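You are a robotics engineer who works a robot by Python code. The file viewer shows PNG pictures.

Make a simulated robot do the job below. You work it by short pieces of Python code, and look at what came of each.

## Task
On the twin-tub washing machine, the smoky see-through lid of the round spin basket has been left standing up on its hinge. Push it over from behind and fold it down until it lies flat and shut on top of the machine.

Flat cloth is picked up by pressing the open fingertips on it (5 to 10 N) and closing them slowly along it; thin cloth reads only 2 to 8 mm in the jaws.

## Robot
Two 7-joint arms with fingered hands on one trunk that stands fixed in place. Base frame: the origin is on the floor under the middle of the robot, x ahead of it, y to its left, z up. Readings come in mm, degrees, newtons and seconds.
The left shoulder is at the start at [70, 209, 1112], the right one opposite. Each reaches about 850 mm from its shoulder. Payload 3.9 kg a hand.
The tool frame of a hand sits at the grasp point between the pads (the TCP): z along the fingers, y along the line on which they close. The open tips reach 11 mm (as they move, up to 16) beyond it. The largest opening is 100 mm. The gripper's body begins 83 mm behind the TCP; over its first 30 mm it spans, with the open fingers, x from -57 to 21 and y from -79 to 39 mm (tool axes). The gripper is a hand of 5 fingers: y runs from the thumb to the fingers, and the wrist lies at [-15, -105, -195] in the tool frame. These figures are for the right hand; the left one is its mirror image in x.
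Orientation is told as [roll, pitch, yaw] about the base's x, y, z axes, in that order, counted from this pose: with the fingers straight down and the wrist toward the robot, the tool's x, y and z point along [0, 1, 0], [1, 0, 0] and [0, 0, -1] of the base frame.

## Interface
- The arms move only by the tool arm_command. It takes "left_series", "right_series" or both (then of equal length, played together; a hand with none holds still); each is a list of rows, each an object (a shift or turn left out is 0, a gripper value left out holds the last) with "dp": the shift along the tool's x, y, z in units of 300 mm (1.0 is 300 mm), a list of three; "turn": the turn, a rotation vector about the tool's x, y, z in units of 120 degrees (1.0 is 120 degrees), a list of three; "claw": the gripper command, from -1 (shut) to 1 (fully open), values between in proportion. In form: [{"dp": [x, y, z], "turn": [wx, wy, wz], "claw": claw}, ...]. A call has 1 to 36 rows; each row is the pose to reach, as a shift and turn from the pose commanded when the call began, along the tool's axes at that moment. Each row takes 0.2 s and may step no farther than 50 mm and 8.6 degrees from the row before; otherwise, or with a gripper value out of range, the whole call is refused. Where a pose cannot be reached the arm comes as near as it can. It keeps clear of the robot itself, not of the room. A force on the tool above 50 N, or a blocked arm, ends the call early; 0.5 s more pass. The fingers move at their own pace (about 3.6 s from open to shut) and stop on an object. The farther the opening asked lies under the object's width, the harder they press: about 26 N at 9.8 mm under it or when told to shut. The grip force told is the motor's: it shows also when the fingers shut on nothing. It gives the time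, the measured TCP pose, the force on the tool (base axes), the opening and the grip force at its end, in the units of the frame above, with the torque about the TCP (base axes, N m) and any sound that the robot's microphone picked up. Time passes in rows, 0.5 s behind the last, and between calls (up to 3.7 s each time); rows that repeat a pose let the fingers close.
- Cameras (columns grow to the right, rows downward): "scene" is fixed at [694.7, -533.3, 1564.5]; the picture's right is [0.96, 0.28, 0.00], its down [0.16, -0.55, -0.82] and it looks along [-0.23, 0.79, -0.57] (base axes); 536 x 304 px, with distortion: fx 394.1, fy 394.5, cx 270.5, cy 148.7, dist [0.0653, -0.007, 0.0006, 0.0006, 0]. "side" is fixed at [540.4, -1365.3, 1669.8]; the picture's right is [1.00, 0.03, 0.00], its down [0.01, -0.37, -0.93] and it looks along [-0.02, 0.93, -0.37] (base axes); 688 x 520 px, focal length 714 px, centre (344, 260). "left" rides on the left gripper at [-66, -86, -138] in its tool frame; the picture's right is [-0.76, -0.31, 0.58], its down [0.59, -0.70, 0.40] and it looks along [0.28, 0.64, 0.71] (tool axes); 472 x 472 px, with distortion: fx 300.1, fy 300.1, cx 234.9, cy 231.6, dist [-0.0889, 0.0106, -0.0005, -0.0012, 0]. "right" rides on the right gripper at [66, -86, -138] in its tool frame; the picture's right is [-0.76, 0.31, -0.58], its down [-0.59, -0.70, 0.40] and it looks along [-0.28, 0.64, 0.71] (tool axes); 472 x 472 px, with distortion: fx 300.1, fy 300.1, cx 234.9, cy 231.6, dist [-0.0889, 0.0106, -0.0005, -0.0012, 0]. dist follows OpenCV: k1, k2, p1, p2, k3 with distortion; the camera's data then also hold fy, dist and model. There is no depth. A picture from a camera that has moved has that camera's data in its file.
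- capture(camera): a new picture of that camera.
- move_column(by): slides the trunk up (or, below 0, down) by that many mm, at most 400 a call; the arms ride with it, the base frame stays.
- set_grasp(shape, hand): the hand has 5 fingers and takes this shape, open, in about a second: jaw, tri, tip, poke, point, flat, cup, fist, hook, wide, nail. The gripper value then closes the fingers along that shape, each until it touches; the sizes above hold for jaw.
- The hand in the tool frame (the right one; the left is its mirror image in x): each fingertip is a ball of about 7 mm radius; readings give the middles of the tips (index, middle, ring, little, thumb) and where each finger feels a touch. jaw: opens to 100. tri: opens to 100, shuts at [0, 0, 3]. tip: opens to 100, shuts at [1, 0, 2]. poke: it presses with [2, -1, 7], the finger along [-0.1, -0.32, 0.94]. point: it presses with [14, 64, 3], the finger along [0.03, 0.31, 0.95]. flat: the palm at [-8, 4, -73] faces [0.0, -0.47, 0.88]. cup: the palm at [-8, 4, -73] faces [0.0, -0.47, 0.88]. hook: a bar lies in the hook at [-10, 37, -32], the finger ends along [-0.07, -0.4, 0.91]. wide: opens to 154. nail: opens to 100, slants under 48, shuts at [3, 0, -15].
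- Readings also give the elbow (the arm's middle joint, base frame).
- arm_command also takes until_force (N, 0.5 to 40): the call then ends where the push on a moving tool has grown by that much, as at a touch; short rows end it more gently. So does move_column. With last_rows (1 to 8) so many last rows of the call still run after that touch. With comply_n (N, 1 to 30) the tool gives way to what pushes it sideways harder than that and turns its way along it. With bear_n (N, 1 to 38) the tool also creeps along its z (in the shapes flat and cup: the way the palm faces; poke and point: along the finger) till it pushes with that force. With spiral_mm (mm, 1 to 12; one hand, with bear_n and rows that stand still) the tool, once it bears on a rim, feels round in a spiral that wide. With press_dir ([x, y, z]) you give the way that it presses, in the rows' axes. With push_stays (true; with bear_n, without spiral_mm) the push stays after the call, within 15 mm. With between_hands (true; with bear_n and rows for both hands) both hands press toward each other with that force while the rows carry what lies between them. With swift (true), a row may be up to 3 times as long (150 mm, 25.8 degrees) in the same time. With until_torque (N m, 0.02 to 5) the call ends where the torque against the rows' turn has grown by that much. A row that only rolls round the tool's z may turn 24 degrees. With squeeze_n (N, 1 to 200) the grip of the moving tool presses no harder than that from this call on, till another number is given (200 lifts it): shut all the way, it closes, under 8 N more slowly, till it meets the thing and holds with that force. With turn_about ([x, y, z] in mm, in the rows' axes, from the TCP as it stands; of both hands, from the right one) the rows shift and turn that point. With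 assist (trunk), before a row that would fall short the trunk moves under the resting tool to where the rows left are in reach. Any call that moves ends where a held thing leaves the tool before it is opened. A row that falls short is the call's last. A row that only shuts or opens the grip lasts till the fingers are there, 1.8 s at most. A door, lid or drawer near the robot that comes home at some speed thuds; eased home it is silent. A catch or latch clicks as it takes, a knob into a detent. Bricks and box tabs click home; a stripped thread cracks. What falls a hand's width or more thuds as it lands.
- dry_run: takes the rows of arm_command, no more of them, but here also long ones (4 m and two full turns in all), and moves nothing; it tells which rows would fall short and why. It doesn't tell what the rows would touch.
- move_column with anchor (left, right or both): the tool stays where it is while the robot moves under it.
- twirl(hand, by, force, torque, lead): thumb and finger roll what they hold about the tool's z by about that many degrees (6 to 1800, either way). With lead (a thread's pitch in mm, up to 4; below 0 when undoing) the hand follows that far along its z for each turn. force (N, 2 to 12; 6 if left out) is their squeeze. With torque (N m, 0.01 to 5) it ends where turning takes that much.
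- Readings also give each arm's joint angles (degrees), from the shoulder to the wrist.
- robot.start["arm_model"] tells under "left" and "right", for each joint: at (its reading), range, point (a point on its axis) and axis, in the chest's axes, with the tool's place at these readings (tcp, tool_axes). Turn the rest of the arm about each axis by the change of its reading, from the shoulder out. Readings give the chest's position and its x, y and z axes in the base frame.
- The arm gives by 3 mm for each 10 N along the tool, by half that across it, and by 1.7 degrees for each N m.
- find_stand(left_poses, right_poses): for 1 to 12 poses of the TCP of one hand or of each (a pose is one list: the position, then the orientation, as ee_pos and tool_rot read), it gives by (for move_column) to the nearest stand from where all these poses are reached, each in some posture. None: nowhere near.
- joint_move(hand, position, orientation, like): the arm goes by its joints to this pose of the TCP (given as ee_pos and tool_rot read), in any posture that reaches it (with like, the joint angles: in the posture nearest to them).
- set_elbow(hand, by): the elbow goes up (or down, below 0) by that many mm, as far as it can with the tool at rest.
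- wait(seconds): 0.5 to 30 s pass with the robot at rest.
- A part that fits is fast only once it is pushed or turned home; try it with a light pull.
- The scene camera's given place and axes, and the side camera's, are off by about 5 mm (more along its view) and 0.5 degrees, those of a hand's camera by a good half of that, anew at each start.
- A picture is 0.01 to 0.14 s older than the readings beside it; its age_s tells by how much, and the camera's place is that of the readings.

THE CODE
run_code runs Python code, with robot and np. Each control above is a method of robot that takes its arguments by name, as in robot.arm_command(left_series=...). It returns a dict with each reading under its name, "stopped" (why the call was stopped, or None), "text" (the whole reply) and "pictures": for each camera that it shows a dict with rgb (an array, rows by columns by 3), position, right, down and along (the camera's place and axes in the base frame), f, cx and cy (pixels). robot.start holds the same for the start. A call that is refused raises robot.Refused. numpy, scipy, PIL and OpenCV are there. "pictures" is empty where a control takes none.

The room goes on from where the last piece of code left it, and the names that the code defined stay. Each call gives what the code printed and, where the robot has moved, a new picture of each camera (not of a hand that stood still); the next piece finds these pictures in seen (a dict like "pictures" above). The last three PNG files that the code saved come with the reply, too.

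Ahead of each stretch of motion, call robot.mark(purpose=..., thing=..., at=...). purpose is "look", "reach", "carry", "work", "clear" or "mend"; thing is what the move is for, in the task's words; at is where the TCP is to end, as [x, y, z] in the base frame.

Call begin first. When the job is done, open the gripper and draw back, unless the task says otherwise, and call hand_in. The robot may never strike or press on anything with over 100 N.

Request:
begin()

```text
The code runs in /workdir/runs/start0.
time_s: 0.0
left_ee_pos: [436.0, 295.5, 1265.9]
left_tool_rot: [-0.1, 0.0, 8.7]
left_contact_force: [0.6, 1.0, -0.6]
left_moment: [-0.01, -0.03, 0.02]
left_opening: 99.9
left_grip_force: 0.0
left_shape: jaw
left_fingertips: [[-6.2, 54.7, 0.3], [10.8, 57.2, 4.4], [27.5, 58.2, -0.1], [43.7, 53.3, -21.2], [-0.3, -58.1, 2.8]]
left_joint angles: [130.2, 65.9, 105.7, 101.3, 33.2, 144.9, 164.2]
left_elbow: [173.7, 458.8, 1210.2]
right_ee_pos: [480.4, -138.5, 1242.4]
right_tool_rot: [0.0, 0.0, 8.6]
right_contact_force: [-0.3, 0.0, 0.4]
right_moment: [0.02, 0.02, -0.01]
right_opening: 99.8
right_grip_force: 0.0
right_shape: jaw
right_fingertips: [[6.1, 55.2, 0.7], [-10.5, 57.3, 3.6], [-27.1, 56.9, 0.4], [-43.5, 52.6, -21.4], [0.2, -58.1, 3.7]]
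right_joint angles: [169.6, 40.3, 48.3, 99.8, -31.1, -85.8, 60.6]
right_elbow: [135.8, -377.7, 1339.9]
trunk travel left (down, up): [-754.0, 86.0]
chest position: [-0.4, -0.0, 1112.4]
chest axes: [[1.0, 0.0, 0.0], [0.0, 1.0, 0.0], [0.0, 0.0, 1.0]]
at 0 s; pictures: scene, right, left, side
```

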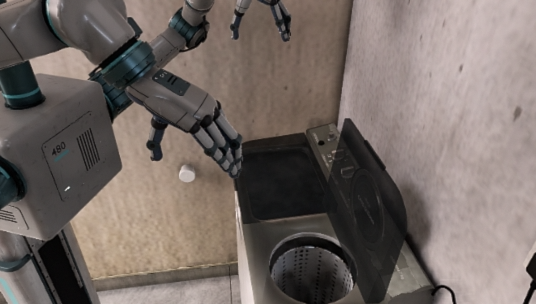

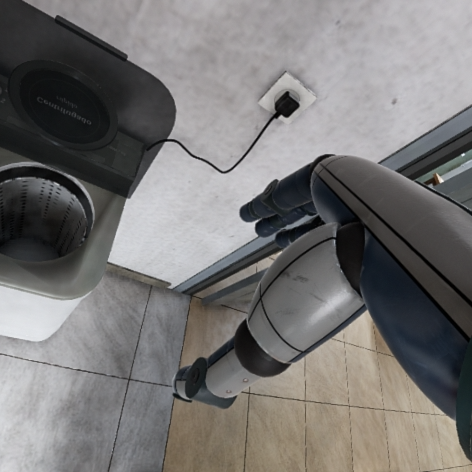

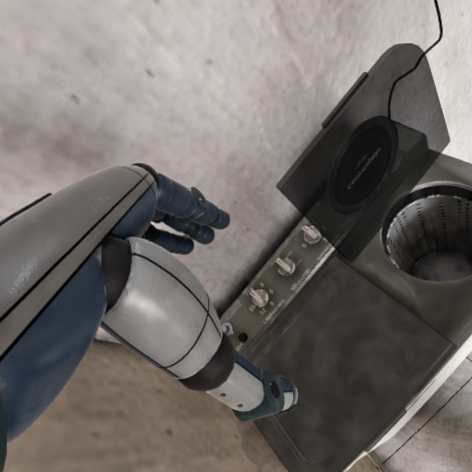

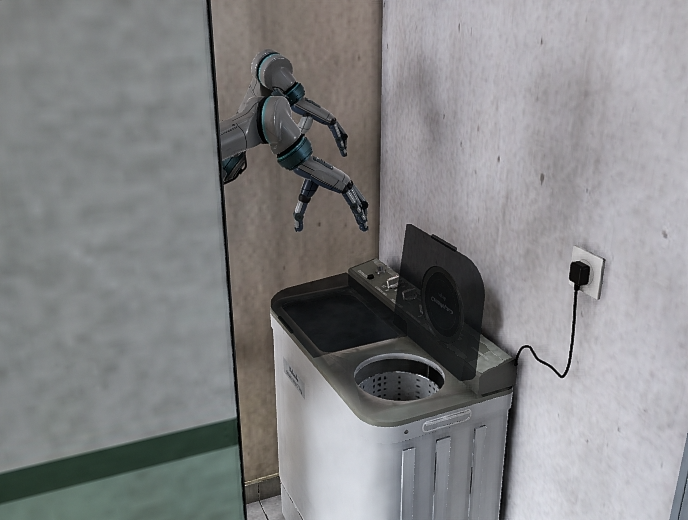

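```python
from PIL import Image
import json
P=robot.start['pictures']
for k,v in P.items():
    print(k,{a:(b if a!='rgb' else b.shape) for a,b in v.items()})
print(robot.start.keys())
print(robot.start['arm_model'])
def crop(p,box,s,name):
    im=Image.fromarray(p['rgb'].astype(np.uint8)).crop(box)
    im=im.resize((im.width*s,im.height*s),Image.BICUBIC)
    a=np.asarray(im).astype(float)/255
    a=(a**0.65*255).astype(np.uint8)
    Image.fromarray(a).save(name)
crop(P['side'],(260,200,540,450),4,'side.png')
crop(P['scene'],(220,100,460,304),5,'scene.png')
crop(P['left'],(220,20,472,400),3,'left.png')
```

```text
scene {'position': array([ 694.7, -533.3, 1564.5]), 'right': array([0.9589, 0.2837, 0.    ]), 'down': array([ 0.1616, -0.5464, -0.8218]), 'along': array([-0.2331,  0.788 , -0.5698]), 'f': 394.1, 'cx': 270.5, 'cy': 148.7, 'fy': 394.5, 'dist': array([ 0.0653, -0.007 ,  0.0006,  0.0006,  0.    ]), 'model': 'radial', 'age_s': 0.107, 'rgb': (304, 536, 3)}
right {'position': array([ 385.2,  -84.6, 1379.9]), 'right': array([ 0.4176, -0.7019,  0.577 ]), 'down': array([-0.605 , -0.6886, -0.3997]), 'along': array([ 0.6779, -0.1822, -0.7122]), 'f': 300.1, 'cx': 234.9, 'cy': 231.6, 'fy': 300.1, 'dist': array([-0.0889,  0.0106, -0.0005, -0.0012,  0.    ]), 'model': 'radial', 'age_s': 0.03, 'rgb': (472, 472, 3)}
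left {'position': array([ 361.1,  215.9, 1405.6]), 'right': array([-0.1877, -0.7953, -0.5765]), 'down': array([-0.7842,  0.4747, -0.3996]), 'along': array([ 0.5915,  0.3771, -0.7128]), 'f': 300.1, 'cx': 234.9, 'cy': 231.6, 'fy': 300.1, 'dist': array([-0.0889,  0.0106, -0.0005, -0.0012,  0.    ]), 'model': 'radial', 'age_s': 0.02, 'rgb': (472, 472, 3)}
side {'position': array([  540.4, -1365.3,  1669.8]), 'right': array([0.9997, 0.0254, 0.    ]), 'down': array([ 0.0095, -0.3735, -0.9276]), 'along': array([-0.0235,  0.9273, -0.3737]), 'f': 714.3, 'cx': 344.0, 'cy': 260.0, 'age_s': 0.106, 'rgb': (520, 688, 3)}
dict_keys(['stopped', 'text', 'time_s', 'left_ee_pos', 'left_tool_rot', 'left_contact_force', 'left_moment', 'left_opening', 'left_grip_force', 'left_shape', 'left_fingertips', 'left_joint angles', 'left_elbow', 'right_ee_pos', 'right_tool_rot', 'right_contact_force', 'right_moment', 'right_opening', 'right_grip_force', 'right_shape', 'right_fingertips', 'right_joint angles', 'right_elbow', 'trunk travel left (down, up)', 'chest position', 'chest axes', 'pictures', 'arm_model'])
{'left': {'at': [130.22, 65.95, 105.75, 101.32, 33.22, 144.88, 164.24], 'range': [[-66.0, 170.0], [-23.0, 147.0], [-147.0, 147.0], [2.0, 144.0], [-164.0, 164.0], [-164.0, 164.0], [-172.0, 172.0]], 'point': [[70.0, 139.5, 0.0], [70.0, 208.7, 0.0], [96.9, 287.7, 22.8], [174.4, 460.2, 98.8], [232.1, 423.7, 187.3], [329.5, 294.5, 349.5], [362.2, 299.4, 305.6]], 'axis': [[0.0, -1.0, 0.0], [-0.6458, 0.0, 0.7635], [-0.3112, -0.9132, -0.2632], [0.8108, -0.1106, -0.5748], [-0.425, 0.564, -0.708], [-0.6089, 0.7505, 0.2569], [-0.595, -0.0897, 0.7987]], 'slides': [False, False, False, False, False, False, False], 'tcp': [435.8, 295.3, 154.6], 'tool_axes': [[-0.1507, 0.9886, -0.0012], [0.9886, 0.1507, -0.0001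], [0.0001, -0.0012, -1.0]]}, 'right': {'at': [169.6, 40.33, 48.25, 99.83, -31.13, -85.76, 60.61], 'range': [[-66.0, 170.0], [-23.0, 147.0], [-147.0, 147.0], [2.0, 144.0], [-164.0, 164.0], [-164.0, 164.0], [-172.0, 172.0]], 'point': [[70.0, -139.5, 0.0], [70.0, -208.7, 0.0], [81.9, -264.7, 64.8], [131.7, -378.3, 226.6], [215.7, -322.1, 274.2], [377.9, -168.4, 324.9], [410.6, -163.4, 281.0]], 'axis': [[0.0, -1.0, 0.0], [0.9836, 0.0, -0.1805], [0.1376, -0.6472, 0.7498], [-0.656, 0.5076, 0.5586], [0.7077, 0.6709, 0.2215], [0.9576, -0.2827, 0.0546], [0.5949, 0.0916, -0.7986]], 'slides': [False, False, False, False, False, False, False], 'tcp': [479.6, -137.5, 130.0], 'tool_axes': [[-0.152, 0.9884, 0.0002], [0.9884, 0.152, 0.0001], [0.0001, 0.0002, -1.0]]}}
at 0 s; pictures: side.png, scene.png, left.png
```

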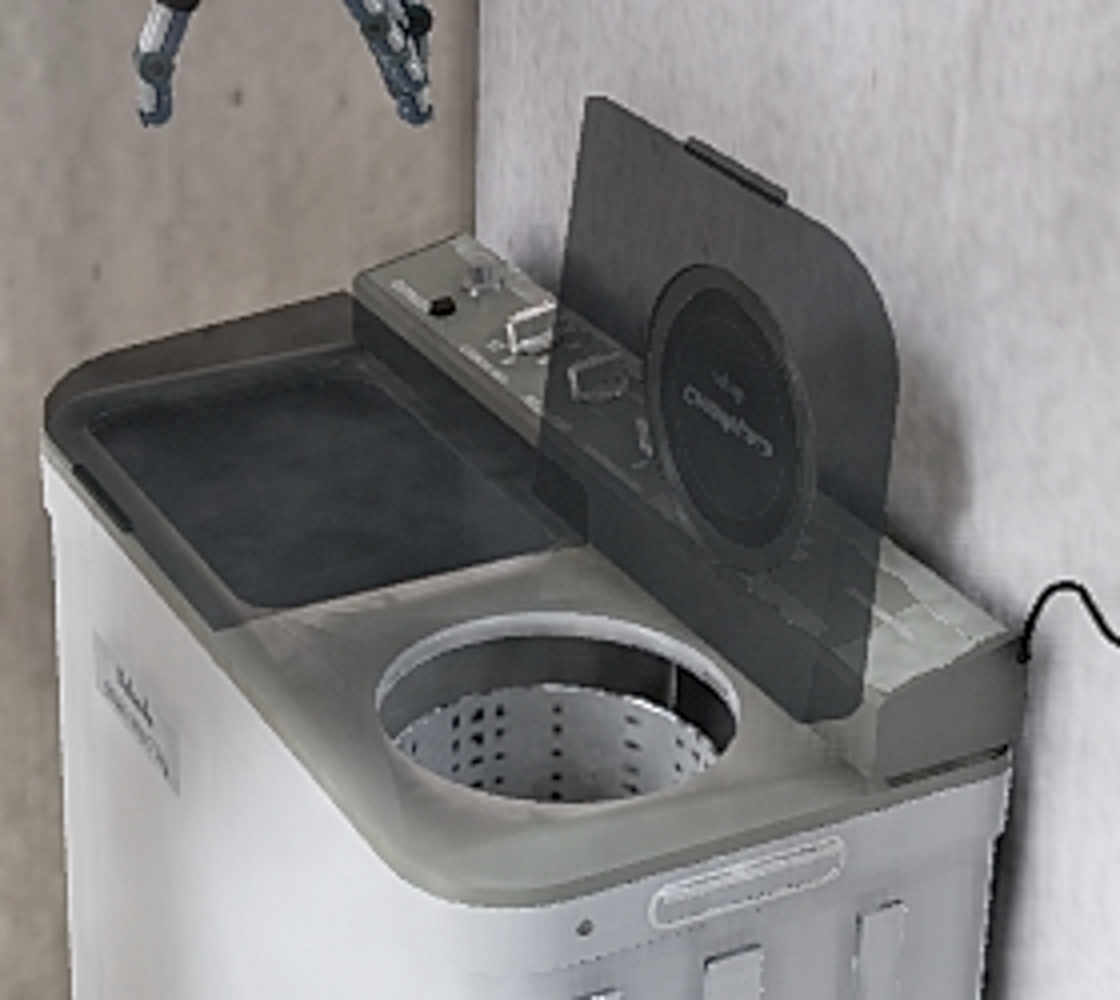

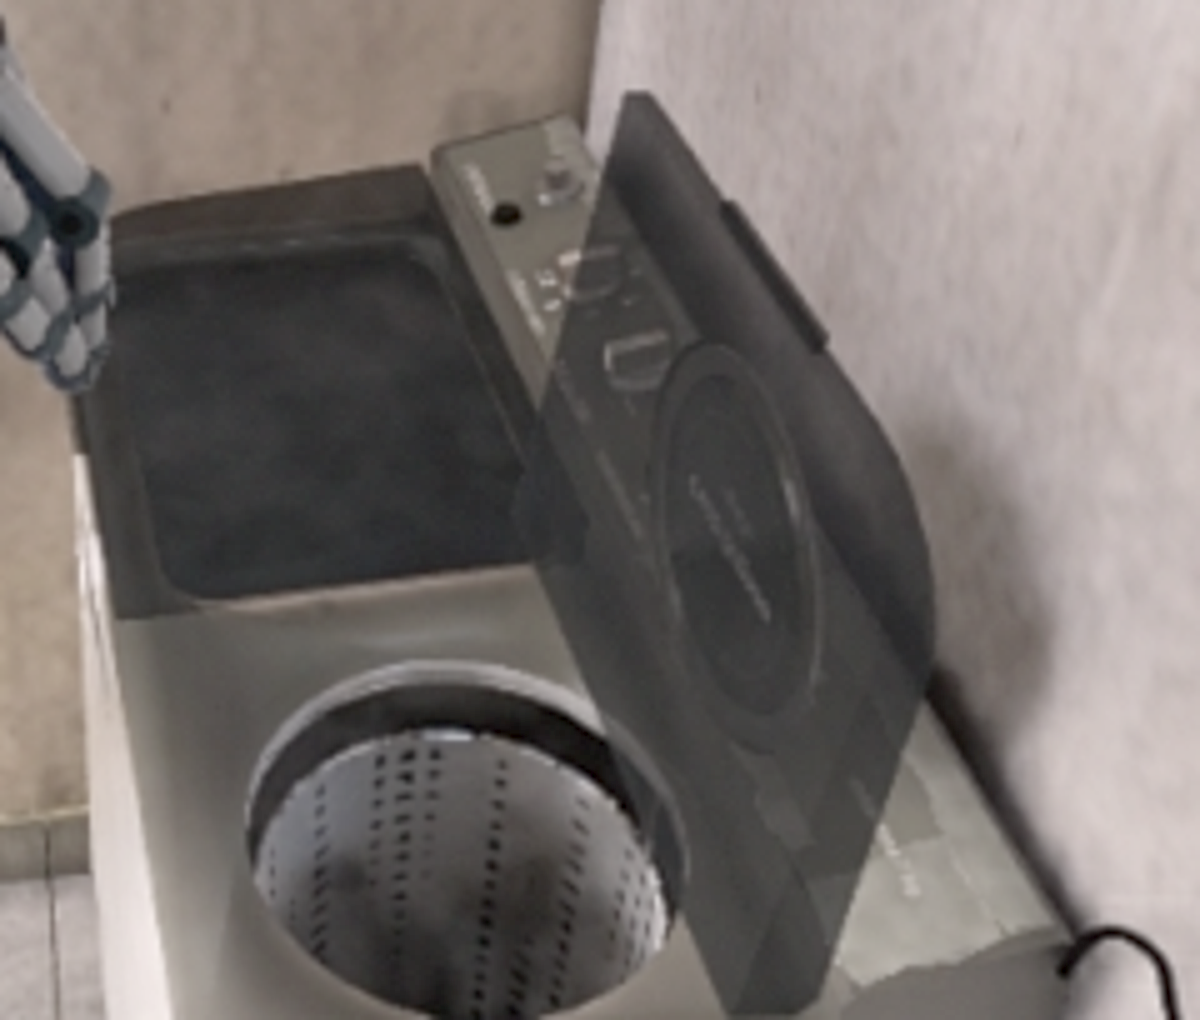

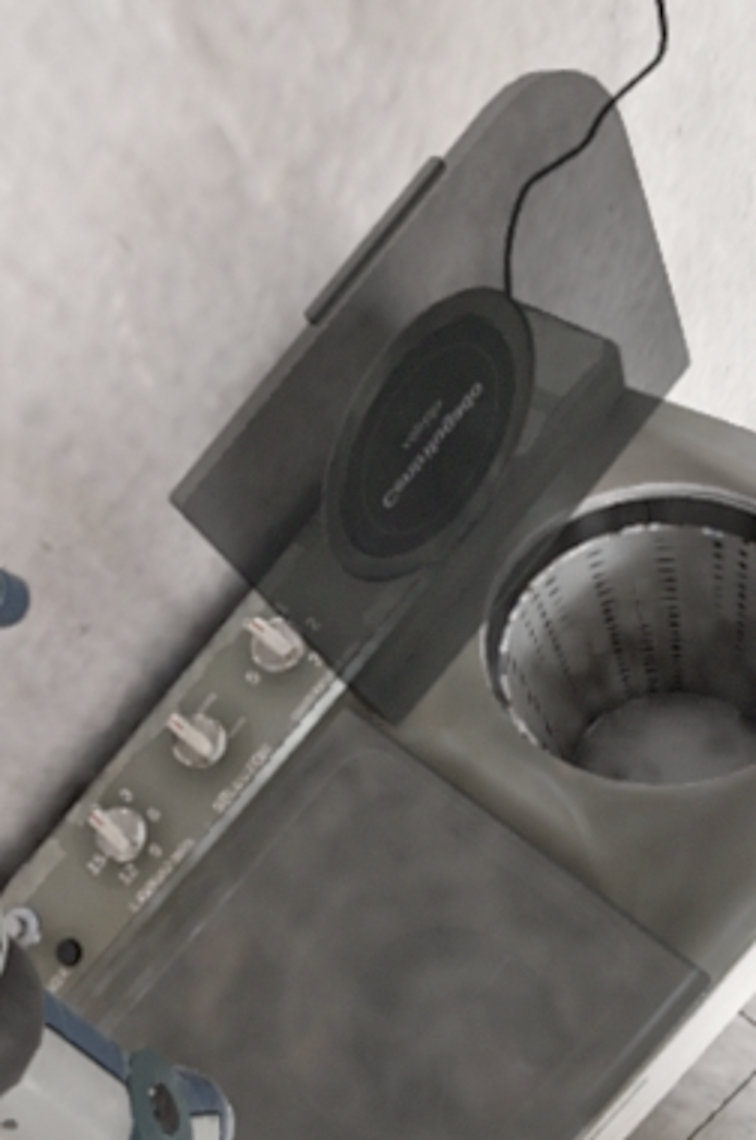

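```python
import cv2
def avg(cam,n=6):
    L=[robot.capture(camera=cam) for _ in range(n)]
    p=dict(L[-1]['pictures'][cam]); p['rgb']=np.mean([l['pictures'][cam]['rgb'].astype(float) for l in L],0)
    return p
A={c:avg(c,4) for c in ['scene','side','left','right']}
def ray(p,uv):
    K=np.array([[p['f'],0,p['cx']],[0,p.get('fy',p['f']),p['cy']],[0,0,1]])
    n=cv2.undistortPoints(np.array([[uv]],float),K,np.array(p.get('dist',np.zeros(5)),float))[0,0]
    d=n[0]*p['right']+n[1]*p['down']+p['along']
    return np.array(p['position']),d/np.linalg.norm(d)
def proj(p,X):
    X=np.atleast_2d(X).astype(float)-p['position']
    C=np.stack([X@p['right'],X@p['down'],X@p['along']],1)
    K=np.array([[p['f'],0,p['cx']],[0,p.get('fy',p['f']),p['cy']],[0,0,1]])
    return cv2.projectPoints(C,np.zeros(3),np.zeros(3),K,np.array(p.get('dist',np.zeros(5)),float))[0][:,0]
def tri(obs,PP=None):
    PP=PP or P
    M=np.zeros((3,3));b=np.zeros(3)
    for c,uv in obs.items():
        o,d=ray(PP[c],uv);Q=np.eye(3)-np.outer(d,d);M+=Q;b+=Q@o
    X=np.linalg.solve(M,b)
    return X.round(1),{c:(proj(PP[c],X)[0]-uv).round(1) for c,uv in obs.items()}
sd=lambda x,y:(260+x/4-.5,200+y/4-.5)
sc=lambda x,y:(220+x/5-.5,100+y/5-.5)
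lf=lambda x,y:(220+x/3-.5,20+y/3-.5)
print('top left corner',tri({'side':sd(590,97),'scene':sc(628,93),'left':lf(172,498)}))
print('handle L',tri({'side':sd(690,141),'scene':sc(727,203),'left':lf(310,320)}))
print('handle R',tri({'side':sd(783,198),'scene':sc(822,347),'left':lf(438,160)}))
print('hinge L skirt',tri({'side':sd(533,487),'scene':sc(512,508),'left':lf(397,725)}))
print('hinge R skirt',tri({'side':sd(812,722),'left':lf(690,362)}))
print('wash lid front R',tri({'side':sd(216,630),'scene':sc(118,618),'left':lf(710,980)}))
print('black knob',tri({'side':sd(441,305),'scene':sc(507,214),'left':lf(68,952)}))
crop(A['right'],(0,0,240,350),4,'right.png')
crop(A['side'],(380,210,530,410),7,'side.png')
crop(A['left'],(260,30,472,300),5,'left.png')
```

```text
top left corner (array([ 644.7,  292.7, 1097.6]), {'side': array([-3.2,  0.5]), 'scene': array([ 4.8, -1.6]), 'left': array([3.5, 1. ])})
handle L (array([ 696.6,  201.6, 1100.8]), {'side': array([-3.8,  1.2]), 'scene': array([ 4.4, -0.9]), 'left': array([ 1. , -0.8])})
handle R (array([ 741.1,  113.6, 1099.3]), {'side': array([-3.5,  1.4]), 'scene': array([ 5. , -1.3]), 'left': array([ 1.6, -0.3])})
hinge L skirt (array([613.1, 276.1, 839.2]), {'side': array([-4.1,  0.4]), 'scene': array([ 4.5, -0.4]), 'left': array([ 1.7, -0.2])})
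hinge R skirt (array([762.2,   2.6, 832.4]), {'side': array([-2.3,  1.5]), 'left': array([-2.1, -2.2])})
wash lid front R (array([416.2, 185.8, 785.1]), {'side': array([-3.7, -0.2]), 'scene': array([4.3, 0.1]), 'left': array([2.6, 0.3])})
black knob (array([557.8, 548.9, 847.9]), {'side': array([-3.1,  0.6]), 'scene': array([ 3.3, -1.1]), 'left': array([ 1.9, -0.1])})
at 0 s; pictures: right.png, side.png, left.png
```

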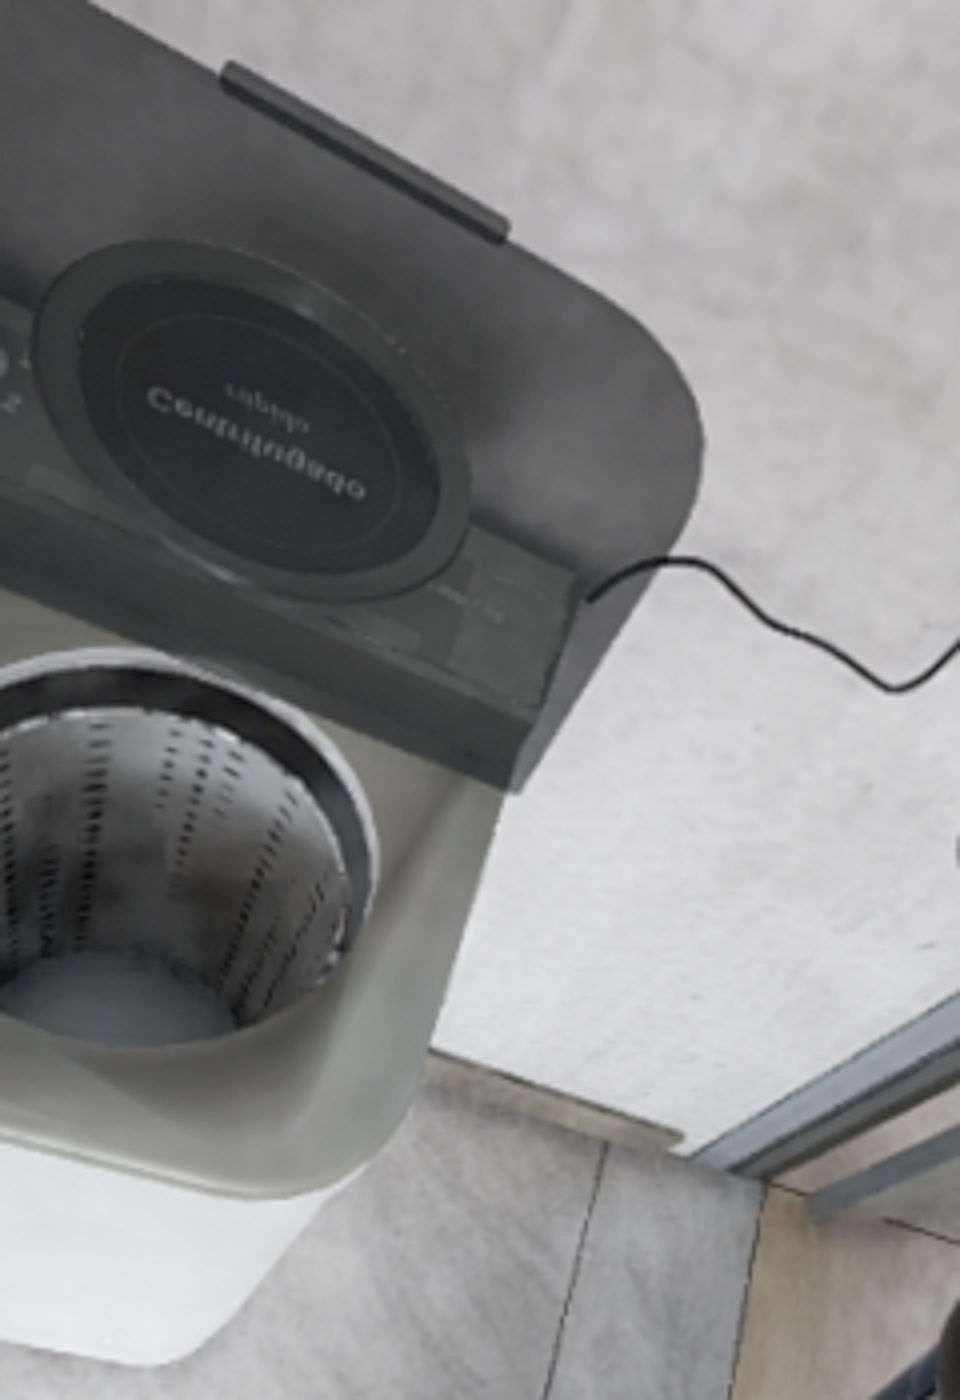

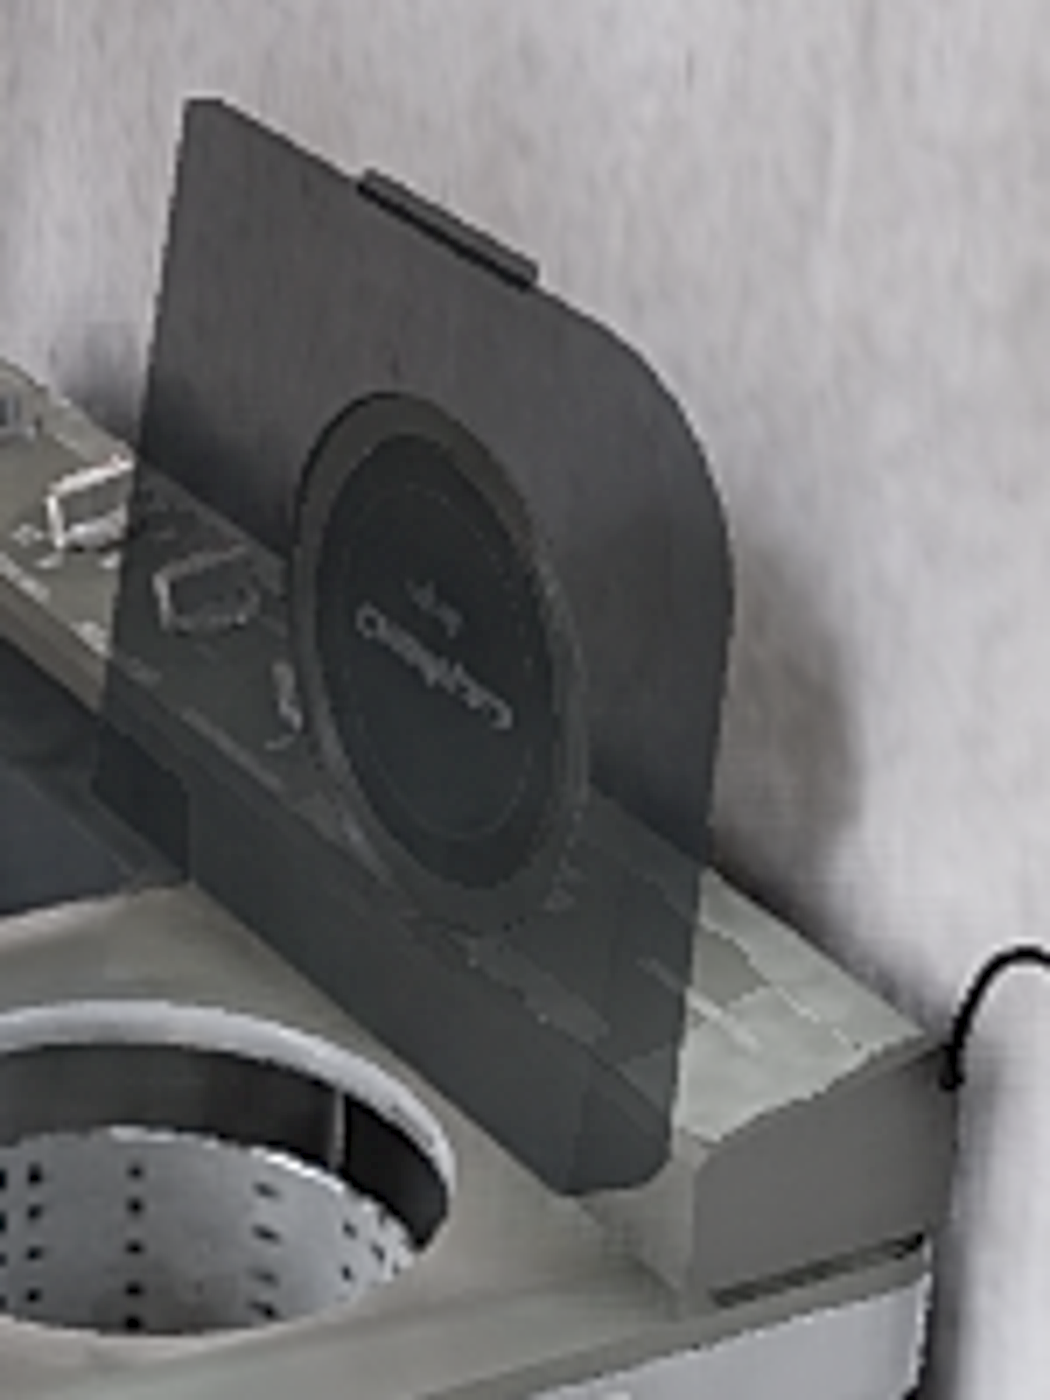

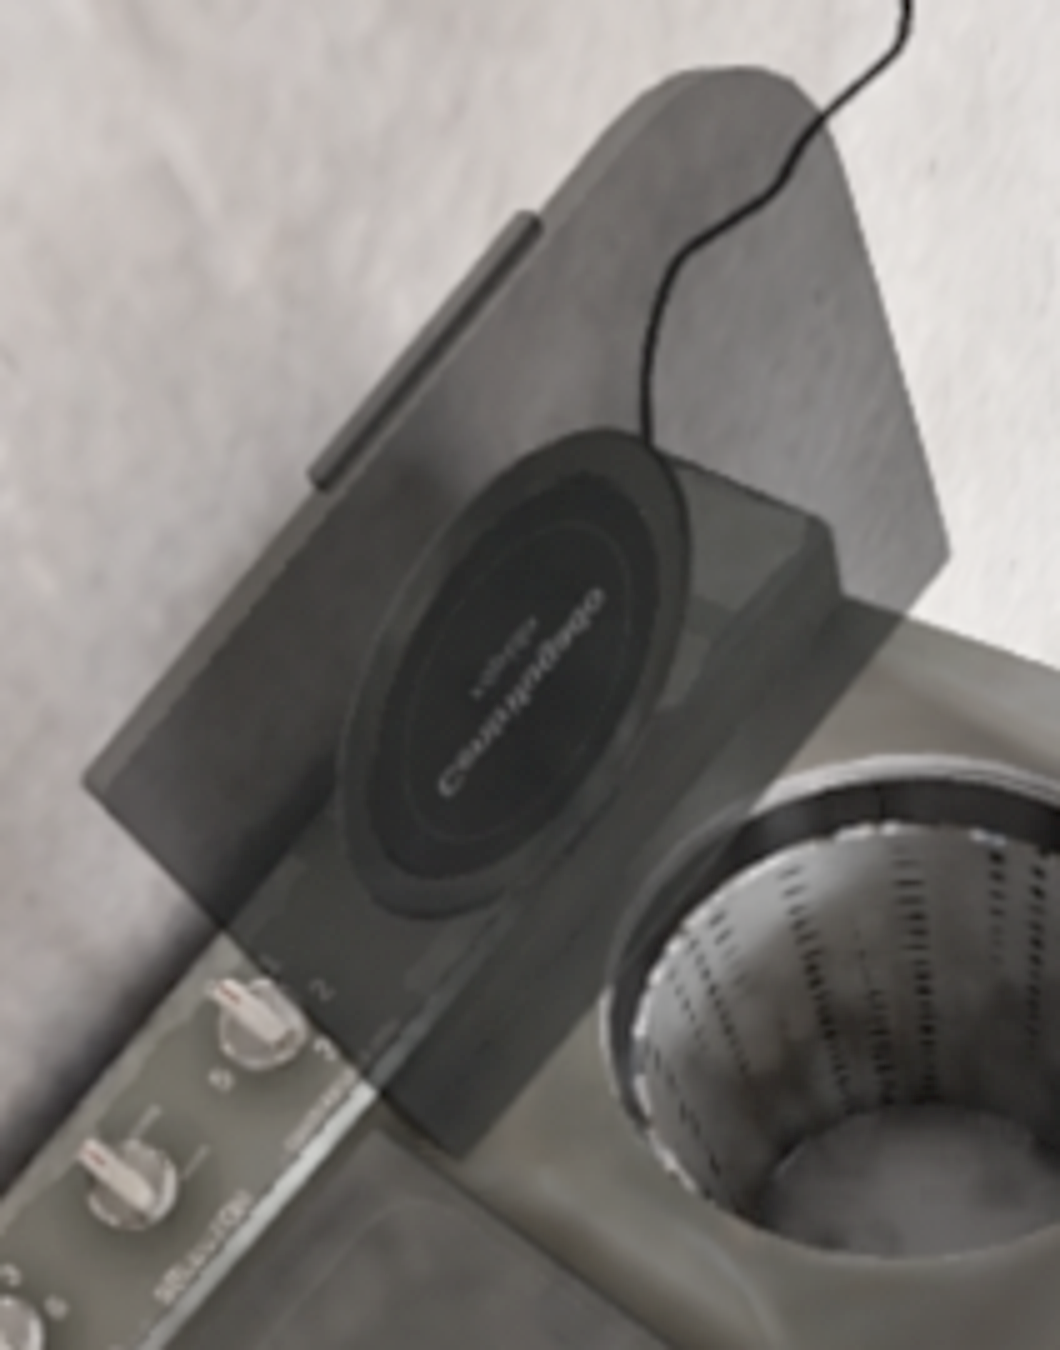

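```python
from scipy.spatial.transform import Rotation as Rot
R0=np.array([[0,1,0],[1,0,0],[0,0,-1.]]).T
def Rof(rpy): return Rot.from_euler('xyz',rpy,degrees=True).as_matrix()@R0
def rpyof(R): return Rot.from_matrix(R@R0.T).as_euler('xyz',degrees=True)
S=robot.start
from PIL import ImageDraw
def cropm(p,box,s,name,pts=None,lines=None,g=0.65):
    im=Image.fromarray(p['rgb'].astype(np.uint8)).crop(box)
    im=im.resize((im.width*s,im.height*s),Image.BICUBIC)
    a=np.asarray(im).astype(float)/255
    im=Image.fromarray((a**g*255).astype(np.uint8)); d=ImageDraw.Draw(im)
    f=lambda X:[((u+.5-box[0])*s,(v+.5-box[1])*s) for u,v in proj(p,X)]
    if pts is not None:
        for x,y in f(pts): d.ellipse((x-3,y-3,x+3,y+3),fill='red')
    for L in (lines or []): d.line(f(L),fill='yellow',width=1)
    im.save(name)
tips=np.vstack([np.array(S[h+'_ee_pos'])+np.array(S[h+'_fingertips'])@Rof(S[h+'_tool_rot']).T for h in ['left','right']])
print(tips.round(1))
cropm(A['side'],(280,100,390,245),8,'side.png',tips)
cropm(A['scene'],(130,0,310,195),6,'scene.png',tips)
cropm(A['right'],(150,150,350,420),4,'right.png',tips[5:])
```

```text
[[ 491.   297.6 1265.6]
 [ 490.9  314.8 1261.5]
 [ 489.4  331.5 1266. ]
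 [ 482.1  346.8 1287. ]
 [ 378.6  286.4 1263.1]
 [ 534.1 -124.2 1241.7]
 [ 538.6 -140.3 1238.8]
 [ 540.7 -156.8 1242. ]
 [ 538.9 -173.6 1263.8]
 [ 422.9 -147.  1238.7]]
at 0 s; pictures: side.png, scene.png, right.png
```

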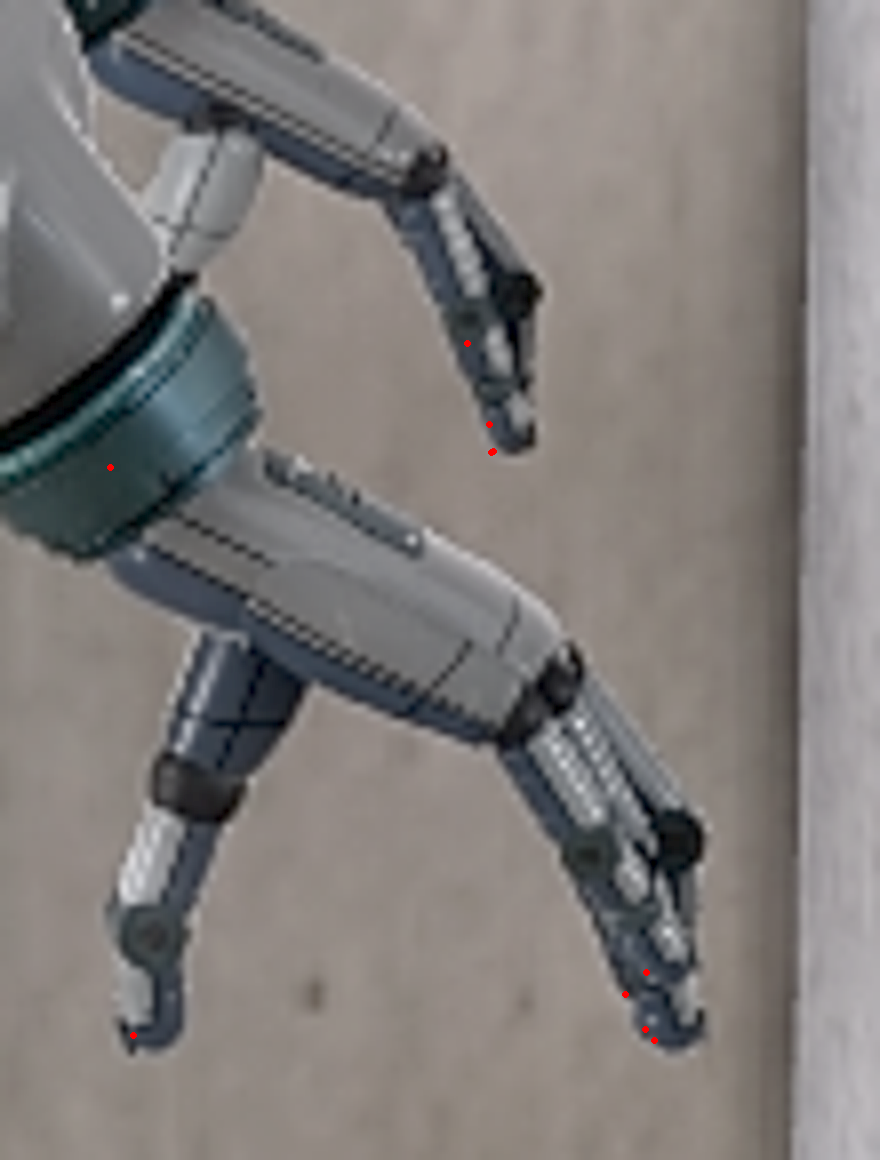

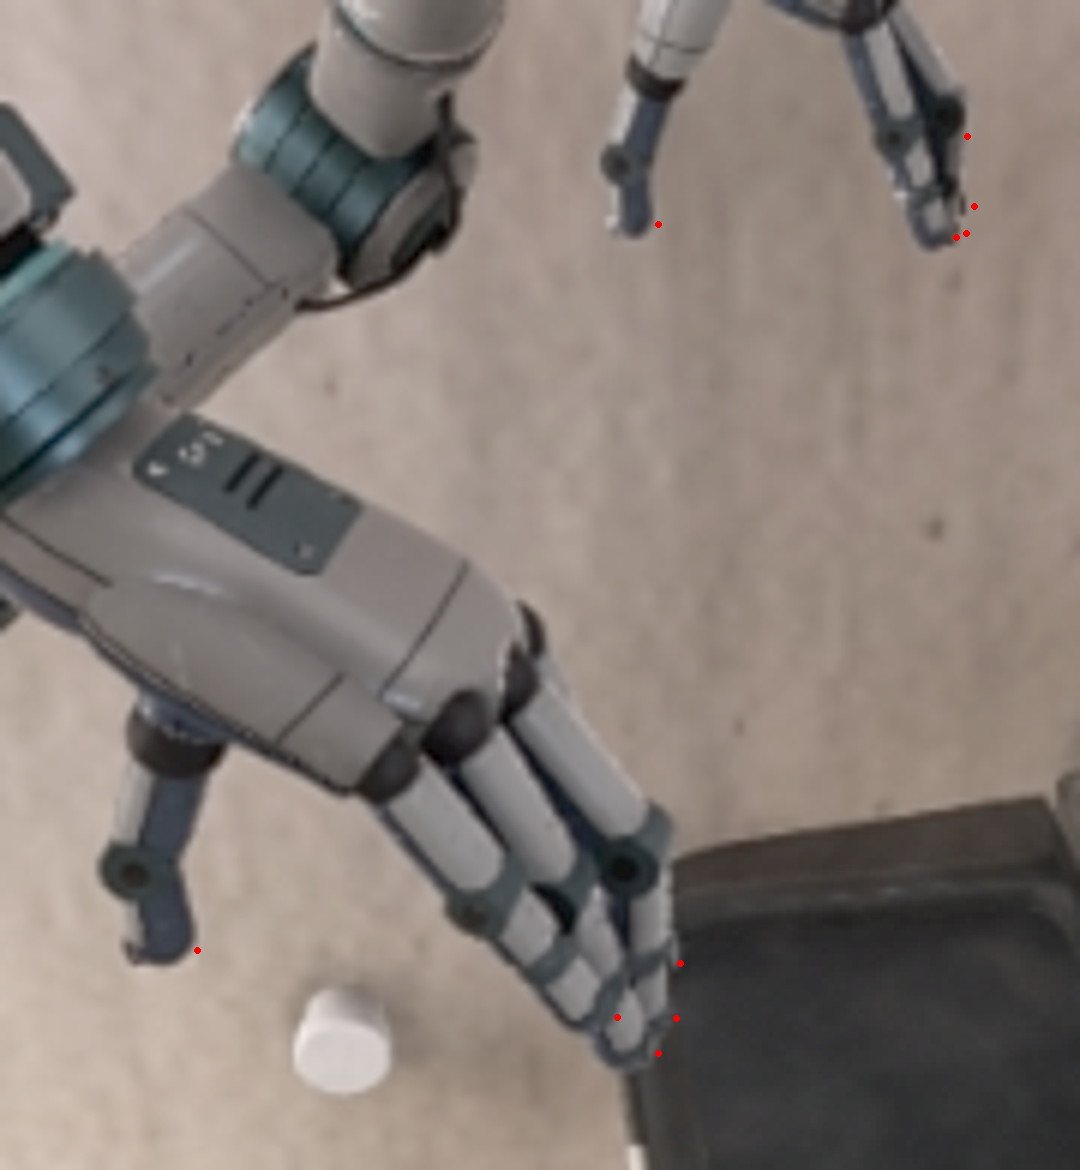

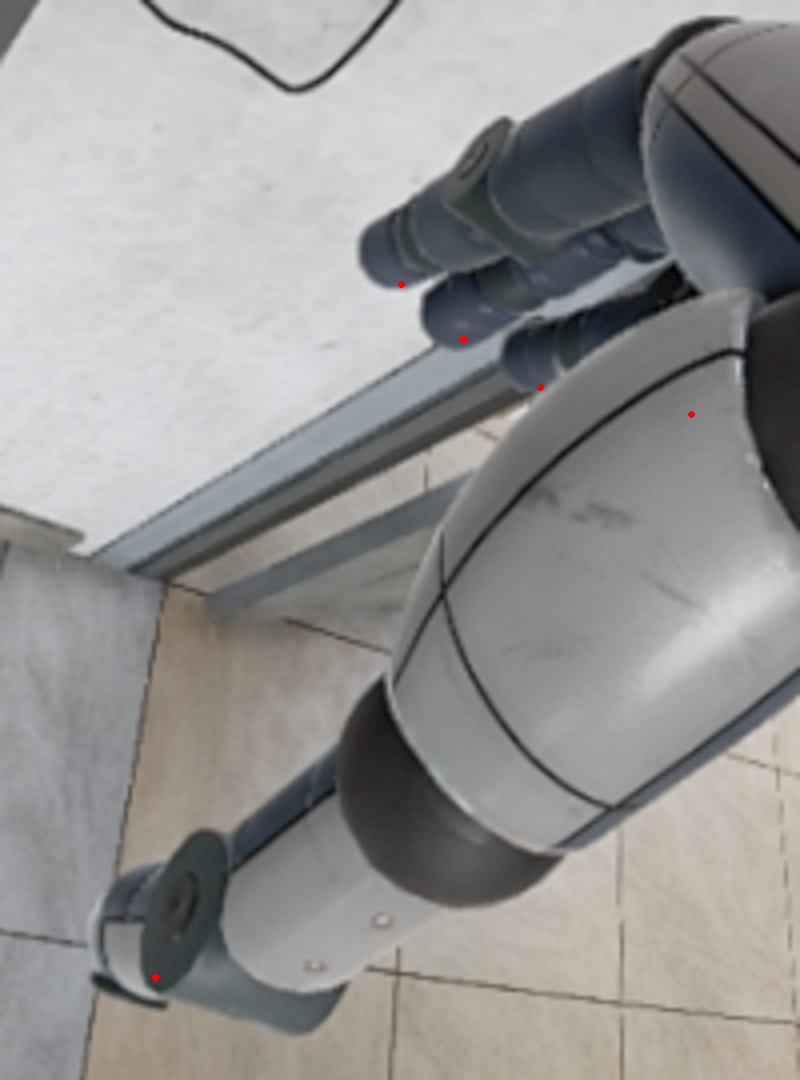

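```python
from scipy.optimize import least_squares
mk=lambda x0,y0,s:(lambda x,y:(x0+x/s-.5,y0+y/s-.5))
s7=mk(380,210,7); l5=mk(260,30,5); r4=mk(0,0,4); s8=mk(280,100,8); c6=mk(130,0,6); rr=mk(150,150,4)
obs={
'TL':{'side':s7(187,101),'scene':sc(626,94),'left':l5(95,797)},
'TLb':{'side':s7(218,99),'scene':sc(650,92),'left':l5(80,778)},
'hL':{'side':s7(368,176),'scene':sc(727,203),'left':l5(314,482),'right':r4(226,68)},
'hR':{'side':s7(531,274),'scene':sc(822,345),'left':l5(532,216),'right':r4(506,230)},
'skL':{'side':s7(92,787),'scene':sc(512,508),'left':l5(460,1158)},
'skR':{'side':s7(566,1194),'left':l5(950,553),'right':r4(520,795)},
'wF':{'side':sd(216,630),'scene':sc(118,618),'left':lf(710,980)},
'bk':{'side':sd(441,305),'scene':sc(507,214),'left':lf(68,952)},
'cord':{'side':s7(950,1085),'scene':sc(1065,972),'right':r4(590,600)},
'C':{'side':s7(370,626),'scene':sc(697,487),'left':l5(452,783),'right':r4(160,400)},
'o':{'side':s7(503,715),'scene':sc(765,612),'left':l5(594,600),'right':r4(355,490)},
'plug':{'side':(579,272),'right':(287,104)},
'sockTR':{'side':(604,260),'right':(316,97)},
'sockTL':{'side':(574,246),'right':(286,71)},
'sockBR':{'side':(598,299),'right':(287,124)},
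}
ctrl=[('side',tips[9],s8(158,1028)),('side',tips[7],s8(678,1027)),('side',tips[0],s8(515,438)),
('scene',tips[9],c6(165,942)),('scene',tips[7],c6(625,1046)),('scene',tips[4],c6(633,220)),('scene',tips[0],c6(932,231)),
('right',tips[5],rr(392,254)),('right',tips[6],rr(453,316)),('right',tips[7],rr(530,362))]
cams=['side','scene','left','right']
def adj(x):
    Q={}
    for i,c in enumerate(cams):
        p=dict(A[c]);Rm=Rot.from_rotvec(np.radians(x[6*i+3:6*i+6])).as_matrix()
        p['position']=A[c]['position']+x[6*i:6*i+3]
        for k in['right','down','along']:p[k]=Rm@A[c][k]
        Q[c]=p
    return Q
names=list(obs)
def res(x):
    Q=adj(x);r=[]
    for i,c in enumerate(cams):
        s=1 if i<2 else .6
        r+=list(x[6*i:6*i+3]/(4*s))+list(x[6*i+3:6*i+6]/(.4*s))
    for j,n in enumerate(names):
        for c,uv in obs[n].items(): r+=list((proj(Q[c],x[24+3*j:27+3*j])[0]-uv)/.7)
    for c,X,uv in ctrl: r+=list((proj(Q[c],X)[0]-uv)/(.7 if c!='right' else 2))
    return np.array(r)
x0=np.r_[np.zeros(24),np.concatenate([tri(obs[n])[0] for n in names])]
so=least_squares(res,x0,loss='soft_l1');Q=adj(so.x);xc=so.x[:24]
print(so.x[:24].reshape(4,6).round(2))
W={}
for n in names:
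    t=tri(obs[n],Q);W[n]=t[0];print(n,t)
for n,o in {'hingeR':{'side':s7(668,1160),'scene':sc(822,992)},'wbackbot':{'side':s7(188,880),'scene':sc(585,562)},'wbacktop':{'side':s7(188,795),'scene':sc(588,518)},'wLtop':{'side':sd(348,291),'scene':sc(420,164)},'panelLb':{'side':sd(468,233),'scene':sc(572,113)}}.items():
    t=tri(o,Q);W[n]=t[0];print(n,t)
a=W['skL']-W['skR'];print(np.degrees(np.arctan2(-a[0],a[1])))
a=W['hL']-W['hR'];print(np.degrees(np.arctan2(-a[0],a[1])))
a=W['wLtop']-W['hingeR'];print(np.degrees(np.arctan2(-a[0],a[1])))
```

```text
[[-1.92  0.75  0.44 -0.16  0.22  0.09]
 [ 2.7  -0.56  0.79  0.09 -0.64 -0.21]
 [-0.43 -1.1  -0.5  -0.08  0.02  0.05]
 [-1.68 -3.98 -0.4  -0.09  0.22  0.  ]]
TL (array([ 644.7,  295.5, 1092.3]), {'side': array([0.2, 0.2]), 'scene': array([ 0.2, -0.5]), 'left': array([0.7, 0.4])})
TLb (array([ 655.2,  298.2, 1092.5]), {'side': array([-0. ,  0.1]), 'scene': array([ 0.1, -0. ]), 'left': array([0., 0.])})
hL (array([ 699. ,  202. , 1098.8]), {'side': array([-0. ,  0.2]), 'scene': array([0.2, 0.1]), 'left': array([ 0.1, -0.4]), 'right': array([-0.5, -0.4])})
hR (array([ 742.7,  113.7, 1098.3]), {'side': array([-0. ,  0.3]), 'scene': array([-0. , -0.3]), 'left': array([-0.2,  0. ]), 'right': array([0.3, 0.4])})
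skL (array([615.7, 278.6, 833.3]), {'side': array([-0.1, -0.3]), 'scene': array([0.3, 0.4]), 'left': array([0.1, 0.3])})
skR (array([755.1,   0.9, 832. ]), {'side': array([0. , 0.1]), 'left': array([-0.1, -0.1]), 'right': array([-0.1,  0.1])})
wF (array([417.8, 187.3, 780. ]), {'side': array([ 0.1, -0.2]), 'scene': array([-0.1,  0.3]), 'left': array([-0.1,  0.1])})
bk (array([560.5, 555.6, 840.3]), {'side': array([0.5, 0.4]), 'scene': array([-0.3, -0.4]), 'left': array([0.1, 0. ])})
cord (array([886.7,  62.3, 836.7]), {'side': array([-0. ,  0.1]), 'scene': array([ 0.1, -0. ]), 'right': array([ 0.1, -0. ])})
C (array([707.6, 211.6, 930.2]), {'side': array([-0.1, -0.1]), 'scene': array([-0.1,  0.4]), 'left': array([-0.4, -0.2]), 'right': array([-0., -0.])})
o (array([744.9, 135.6, 933. ]), {'side': array([-0.1,  0.1]), 'scene': array([ 0.1, -0.1]), 'left': array([-0.1,  0.1]), 'right': array([0.2, 0. ])})
plug (array([ 952.6,  -93.5, 1132.2]), {'side': array([-0. ,  0.2]), 'right': array([ 0.1, -0.2])})
sockTR (array([ 986.3, -122.9, 1169.7]), {'side': array([ 0.1, -0. ]), 'right': array([-0.1,  0.1])})
sockTL (array([ 950.8,  -50.7, 1170.9]), {'side': array([ 0.3, -0.7]), 'right': array([-0.5,  0.8])})
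sockBR (array([ 985.2, -123.4, 1089.2]), {'side': array([-0.1,  0.3]), 'right': array([ 0.1, -0.2])})
hingeR (array([791.1,  27.6, 828.6]), {'side': array([0., 0.]), 'scene': array([0., 0.])})
wbackbot (array([655.3, 310.5, 776.8]), {'side': array([0.3, 0.1]), 'scene': array([-0.2, -0.1])})
wbacktop (array([653.9, 303.6, 816.1]), {'side': array([0.3, 0.2]), 'scene': array([-0.2, -0.1])})
wLtop (array([489.3, 623. , 823.4]), {'side': array([-0.,  0.]), 'scene': array([0.1, 0. ])})
panelLb (array([582. , 694.6, 841.5]), {'side': array([0.4, 0.3]), 'scene': array([-0.3, -0.2])})
26.655761172482446
26.3309798439646
26.879817802707365
at 0 s; pictures: none, as the robot has not moved
```

```python
YAW=26.6
U=np.array([np.cos(np.radians(YAW)),np.sin(np.radians(YAW)),0]);V=np.array([-U[1],U[0],0]);Z=np.array([0,0,1.])
B=np.stack([U,V,Z]);uvz=lambda X:(np.array(X)@B.T).round(1);wld=lambda u,v,z:u*U+v*V+z*Z
for n in W:print(n,uvz(W[n]))
HU,HZ=718.,825.
def lidpt(a,h,th,v):
    t=np.radians(th);return wld(HU-a*np.cos(t)+h*np.sin(t),v,HZ+a*np.sin(t)+h*np.cos(t))
lines=[np.array([wld(u,-340,z),wld(u,340,z)]) for u,z in[(456,780),(440,770)]]
lines+=[np.array([lidpt(a,h,98,v) for a,h in[(0,0),(0,-45),(264,-45),(265,-36),(105,-6),(0,0)]]) for v in(-26,-337)]
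cropm(Q['side'],(260,200,540,450),4,'side.png',None,lines)
cropm(Q['right'],(0,150,160,350),6,'right.png',None,lines)
cropm(Q['left'],(320,280,472,472),6,'left.png',None,lines)
def Rp(p): return Rof([0,-p,YAW])
cmd=[np.array(S['right_ee_pos']),Rof(S['right_tool_rot'])]
def rows(path,base=None):
    p0,Rc=base or cmd;out=[]
    for p,R,g in path:
        r={'dp':(Rc.T@(p-p0)/300).tolist(),'turn':(Rot.from_matrix(Rc.T@R).as_rotvec(degrees=True)/120).tolist()}
        if g is not None:r['claw']=float(g/50-1)
        out.append(r)
    return out
path=[(wld(712,-178,1140),Rp(0),40),(wld(712,-178,1075),Rp(0),40)]
for th in np.linspace(98,4,12):
    p=50*(98-th)/94
    path.append((lidpt(250,-45,th,-178),Rp(p),40))
print(Rp(50).T@B.T)
r=robot.dry_run(right_series=rows(path));print(r['text'])
```

```text
TL [ 708.8  -24.4 1092.3]
TLb [ 719.4  -26.7 1092.5]
hL [ 715.5 -132.4 1098.8]
hR [ 715.  -230.9 1098.3]
skL [675.3 -26.6 833.3]
skR [ 675.6 -337.3  832. ]
wF [457.4 -19.6 780. ]
bk [749.9 245.8 840.3]
cord [ 820.7 -341.3  836.7]
C [ 727.4 -127.6  930.2]
o [ 726.8 -212.3  933. ]
plug [ 809.9 -510.1 1132.2]
sockTR [ 826.9 -551.5 1169.7]
sockTL [ 827.5 -471.1 1170.9]
sockBR [ 825.7 -551.5 1089.2]
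hingeR [ 719.7 -329.5  828.6]
wbackbot [725.  -15.8 776.8]
wbacktop [720.6 -21.3 816.1]
wLtop [716.5 338.  823.4]
panelLb [831.4 360.5 841.5]
[[-9.98456805e-18  1.00000000e+00 -2.77555756e-17]
 [ 6.42787610e-01 -3.03056330e-17  7.66044443e-01]
 [ 7.66044443e-01 -2.91335147e-17 -6.42787610e-01]]
right hand would fall short: row 1, 2, 3, 13, 14 (row 1: the arm is stretched; short by 61.0 mm and 2.0 degrees; another posture of the arm reaches the last pose; with assist the robot looks for a place from which the rows are in reach)
right fingertips at the last pose, as now bent (base frame): [[524.0, 72.0, 839.0], [535.0, 58.0, 838.0], [540.0, 42.0, 841.0], [530.0, 20.0, 851.0], [463.0, 35.0, 751.0]]
at 0 s; pictures: scene, side, side.png, right.png, left.png
```

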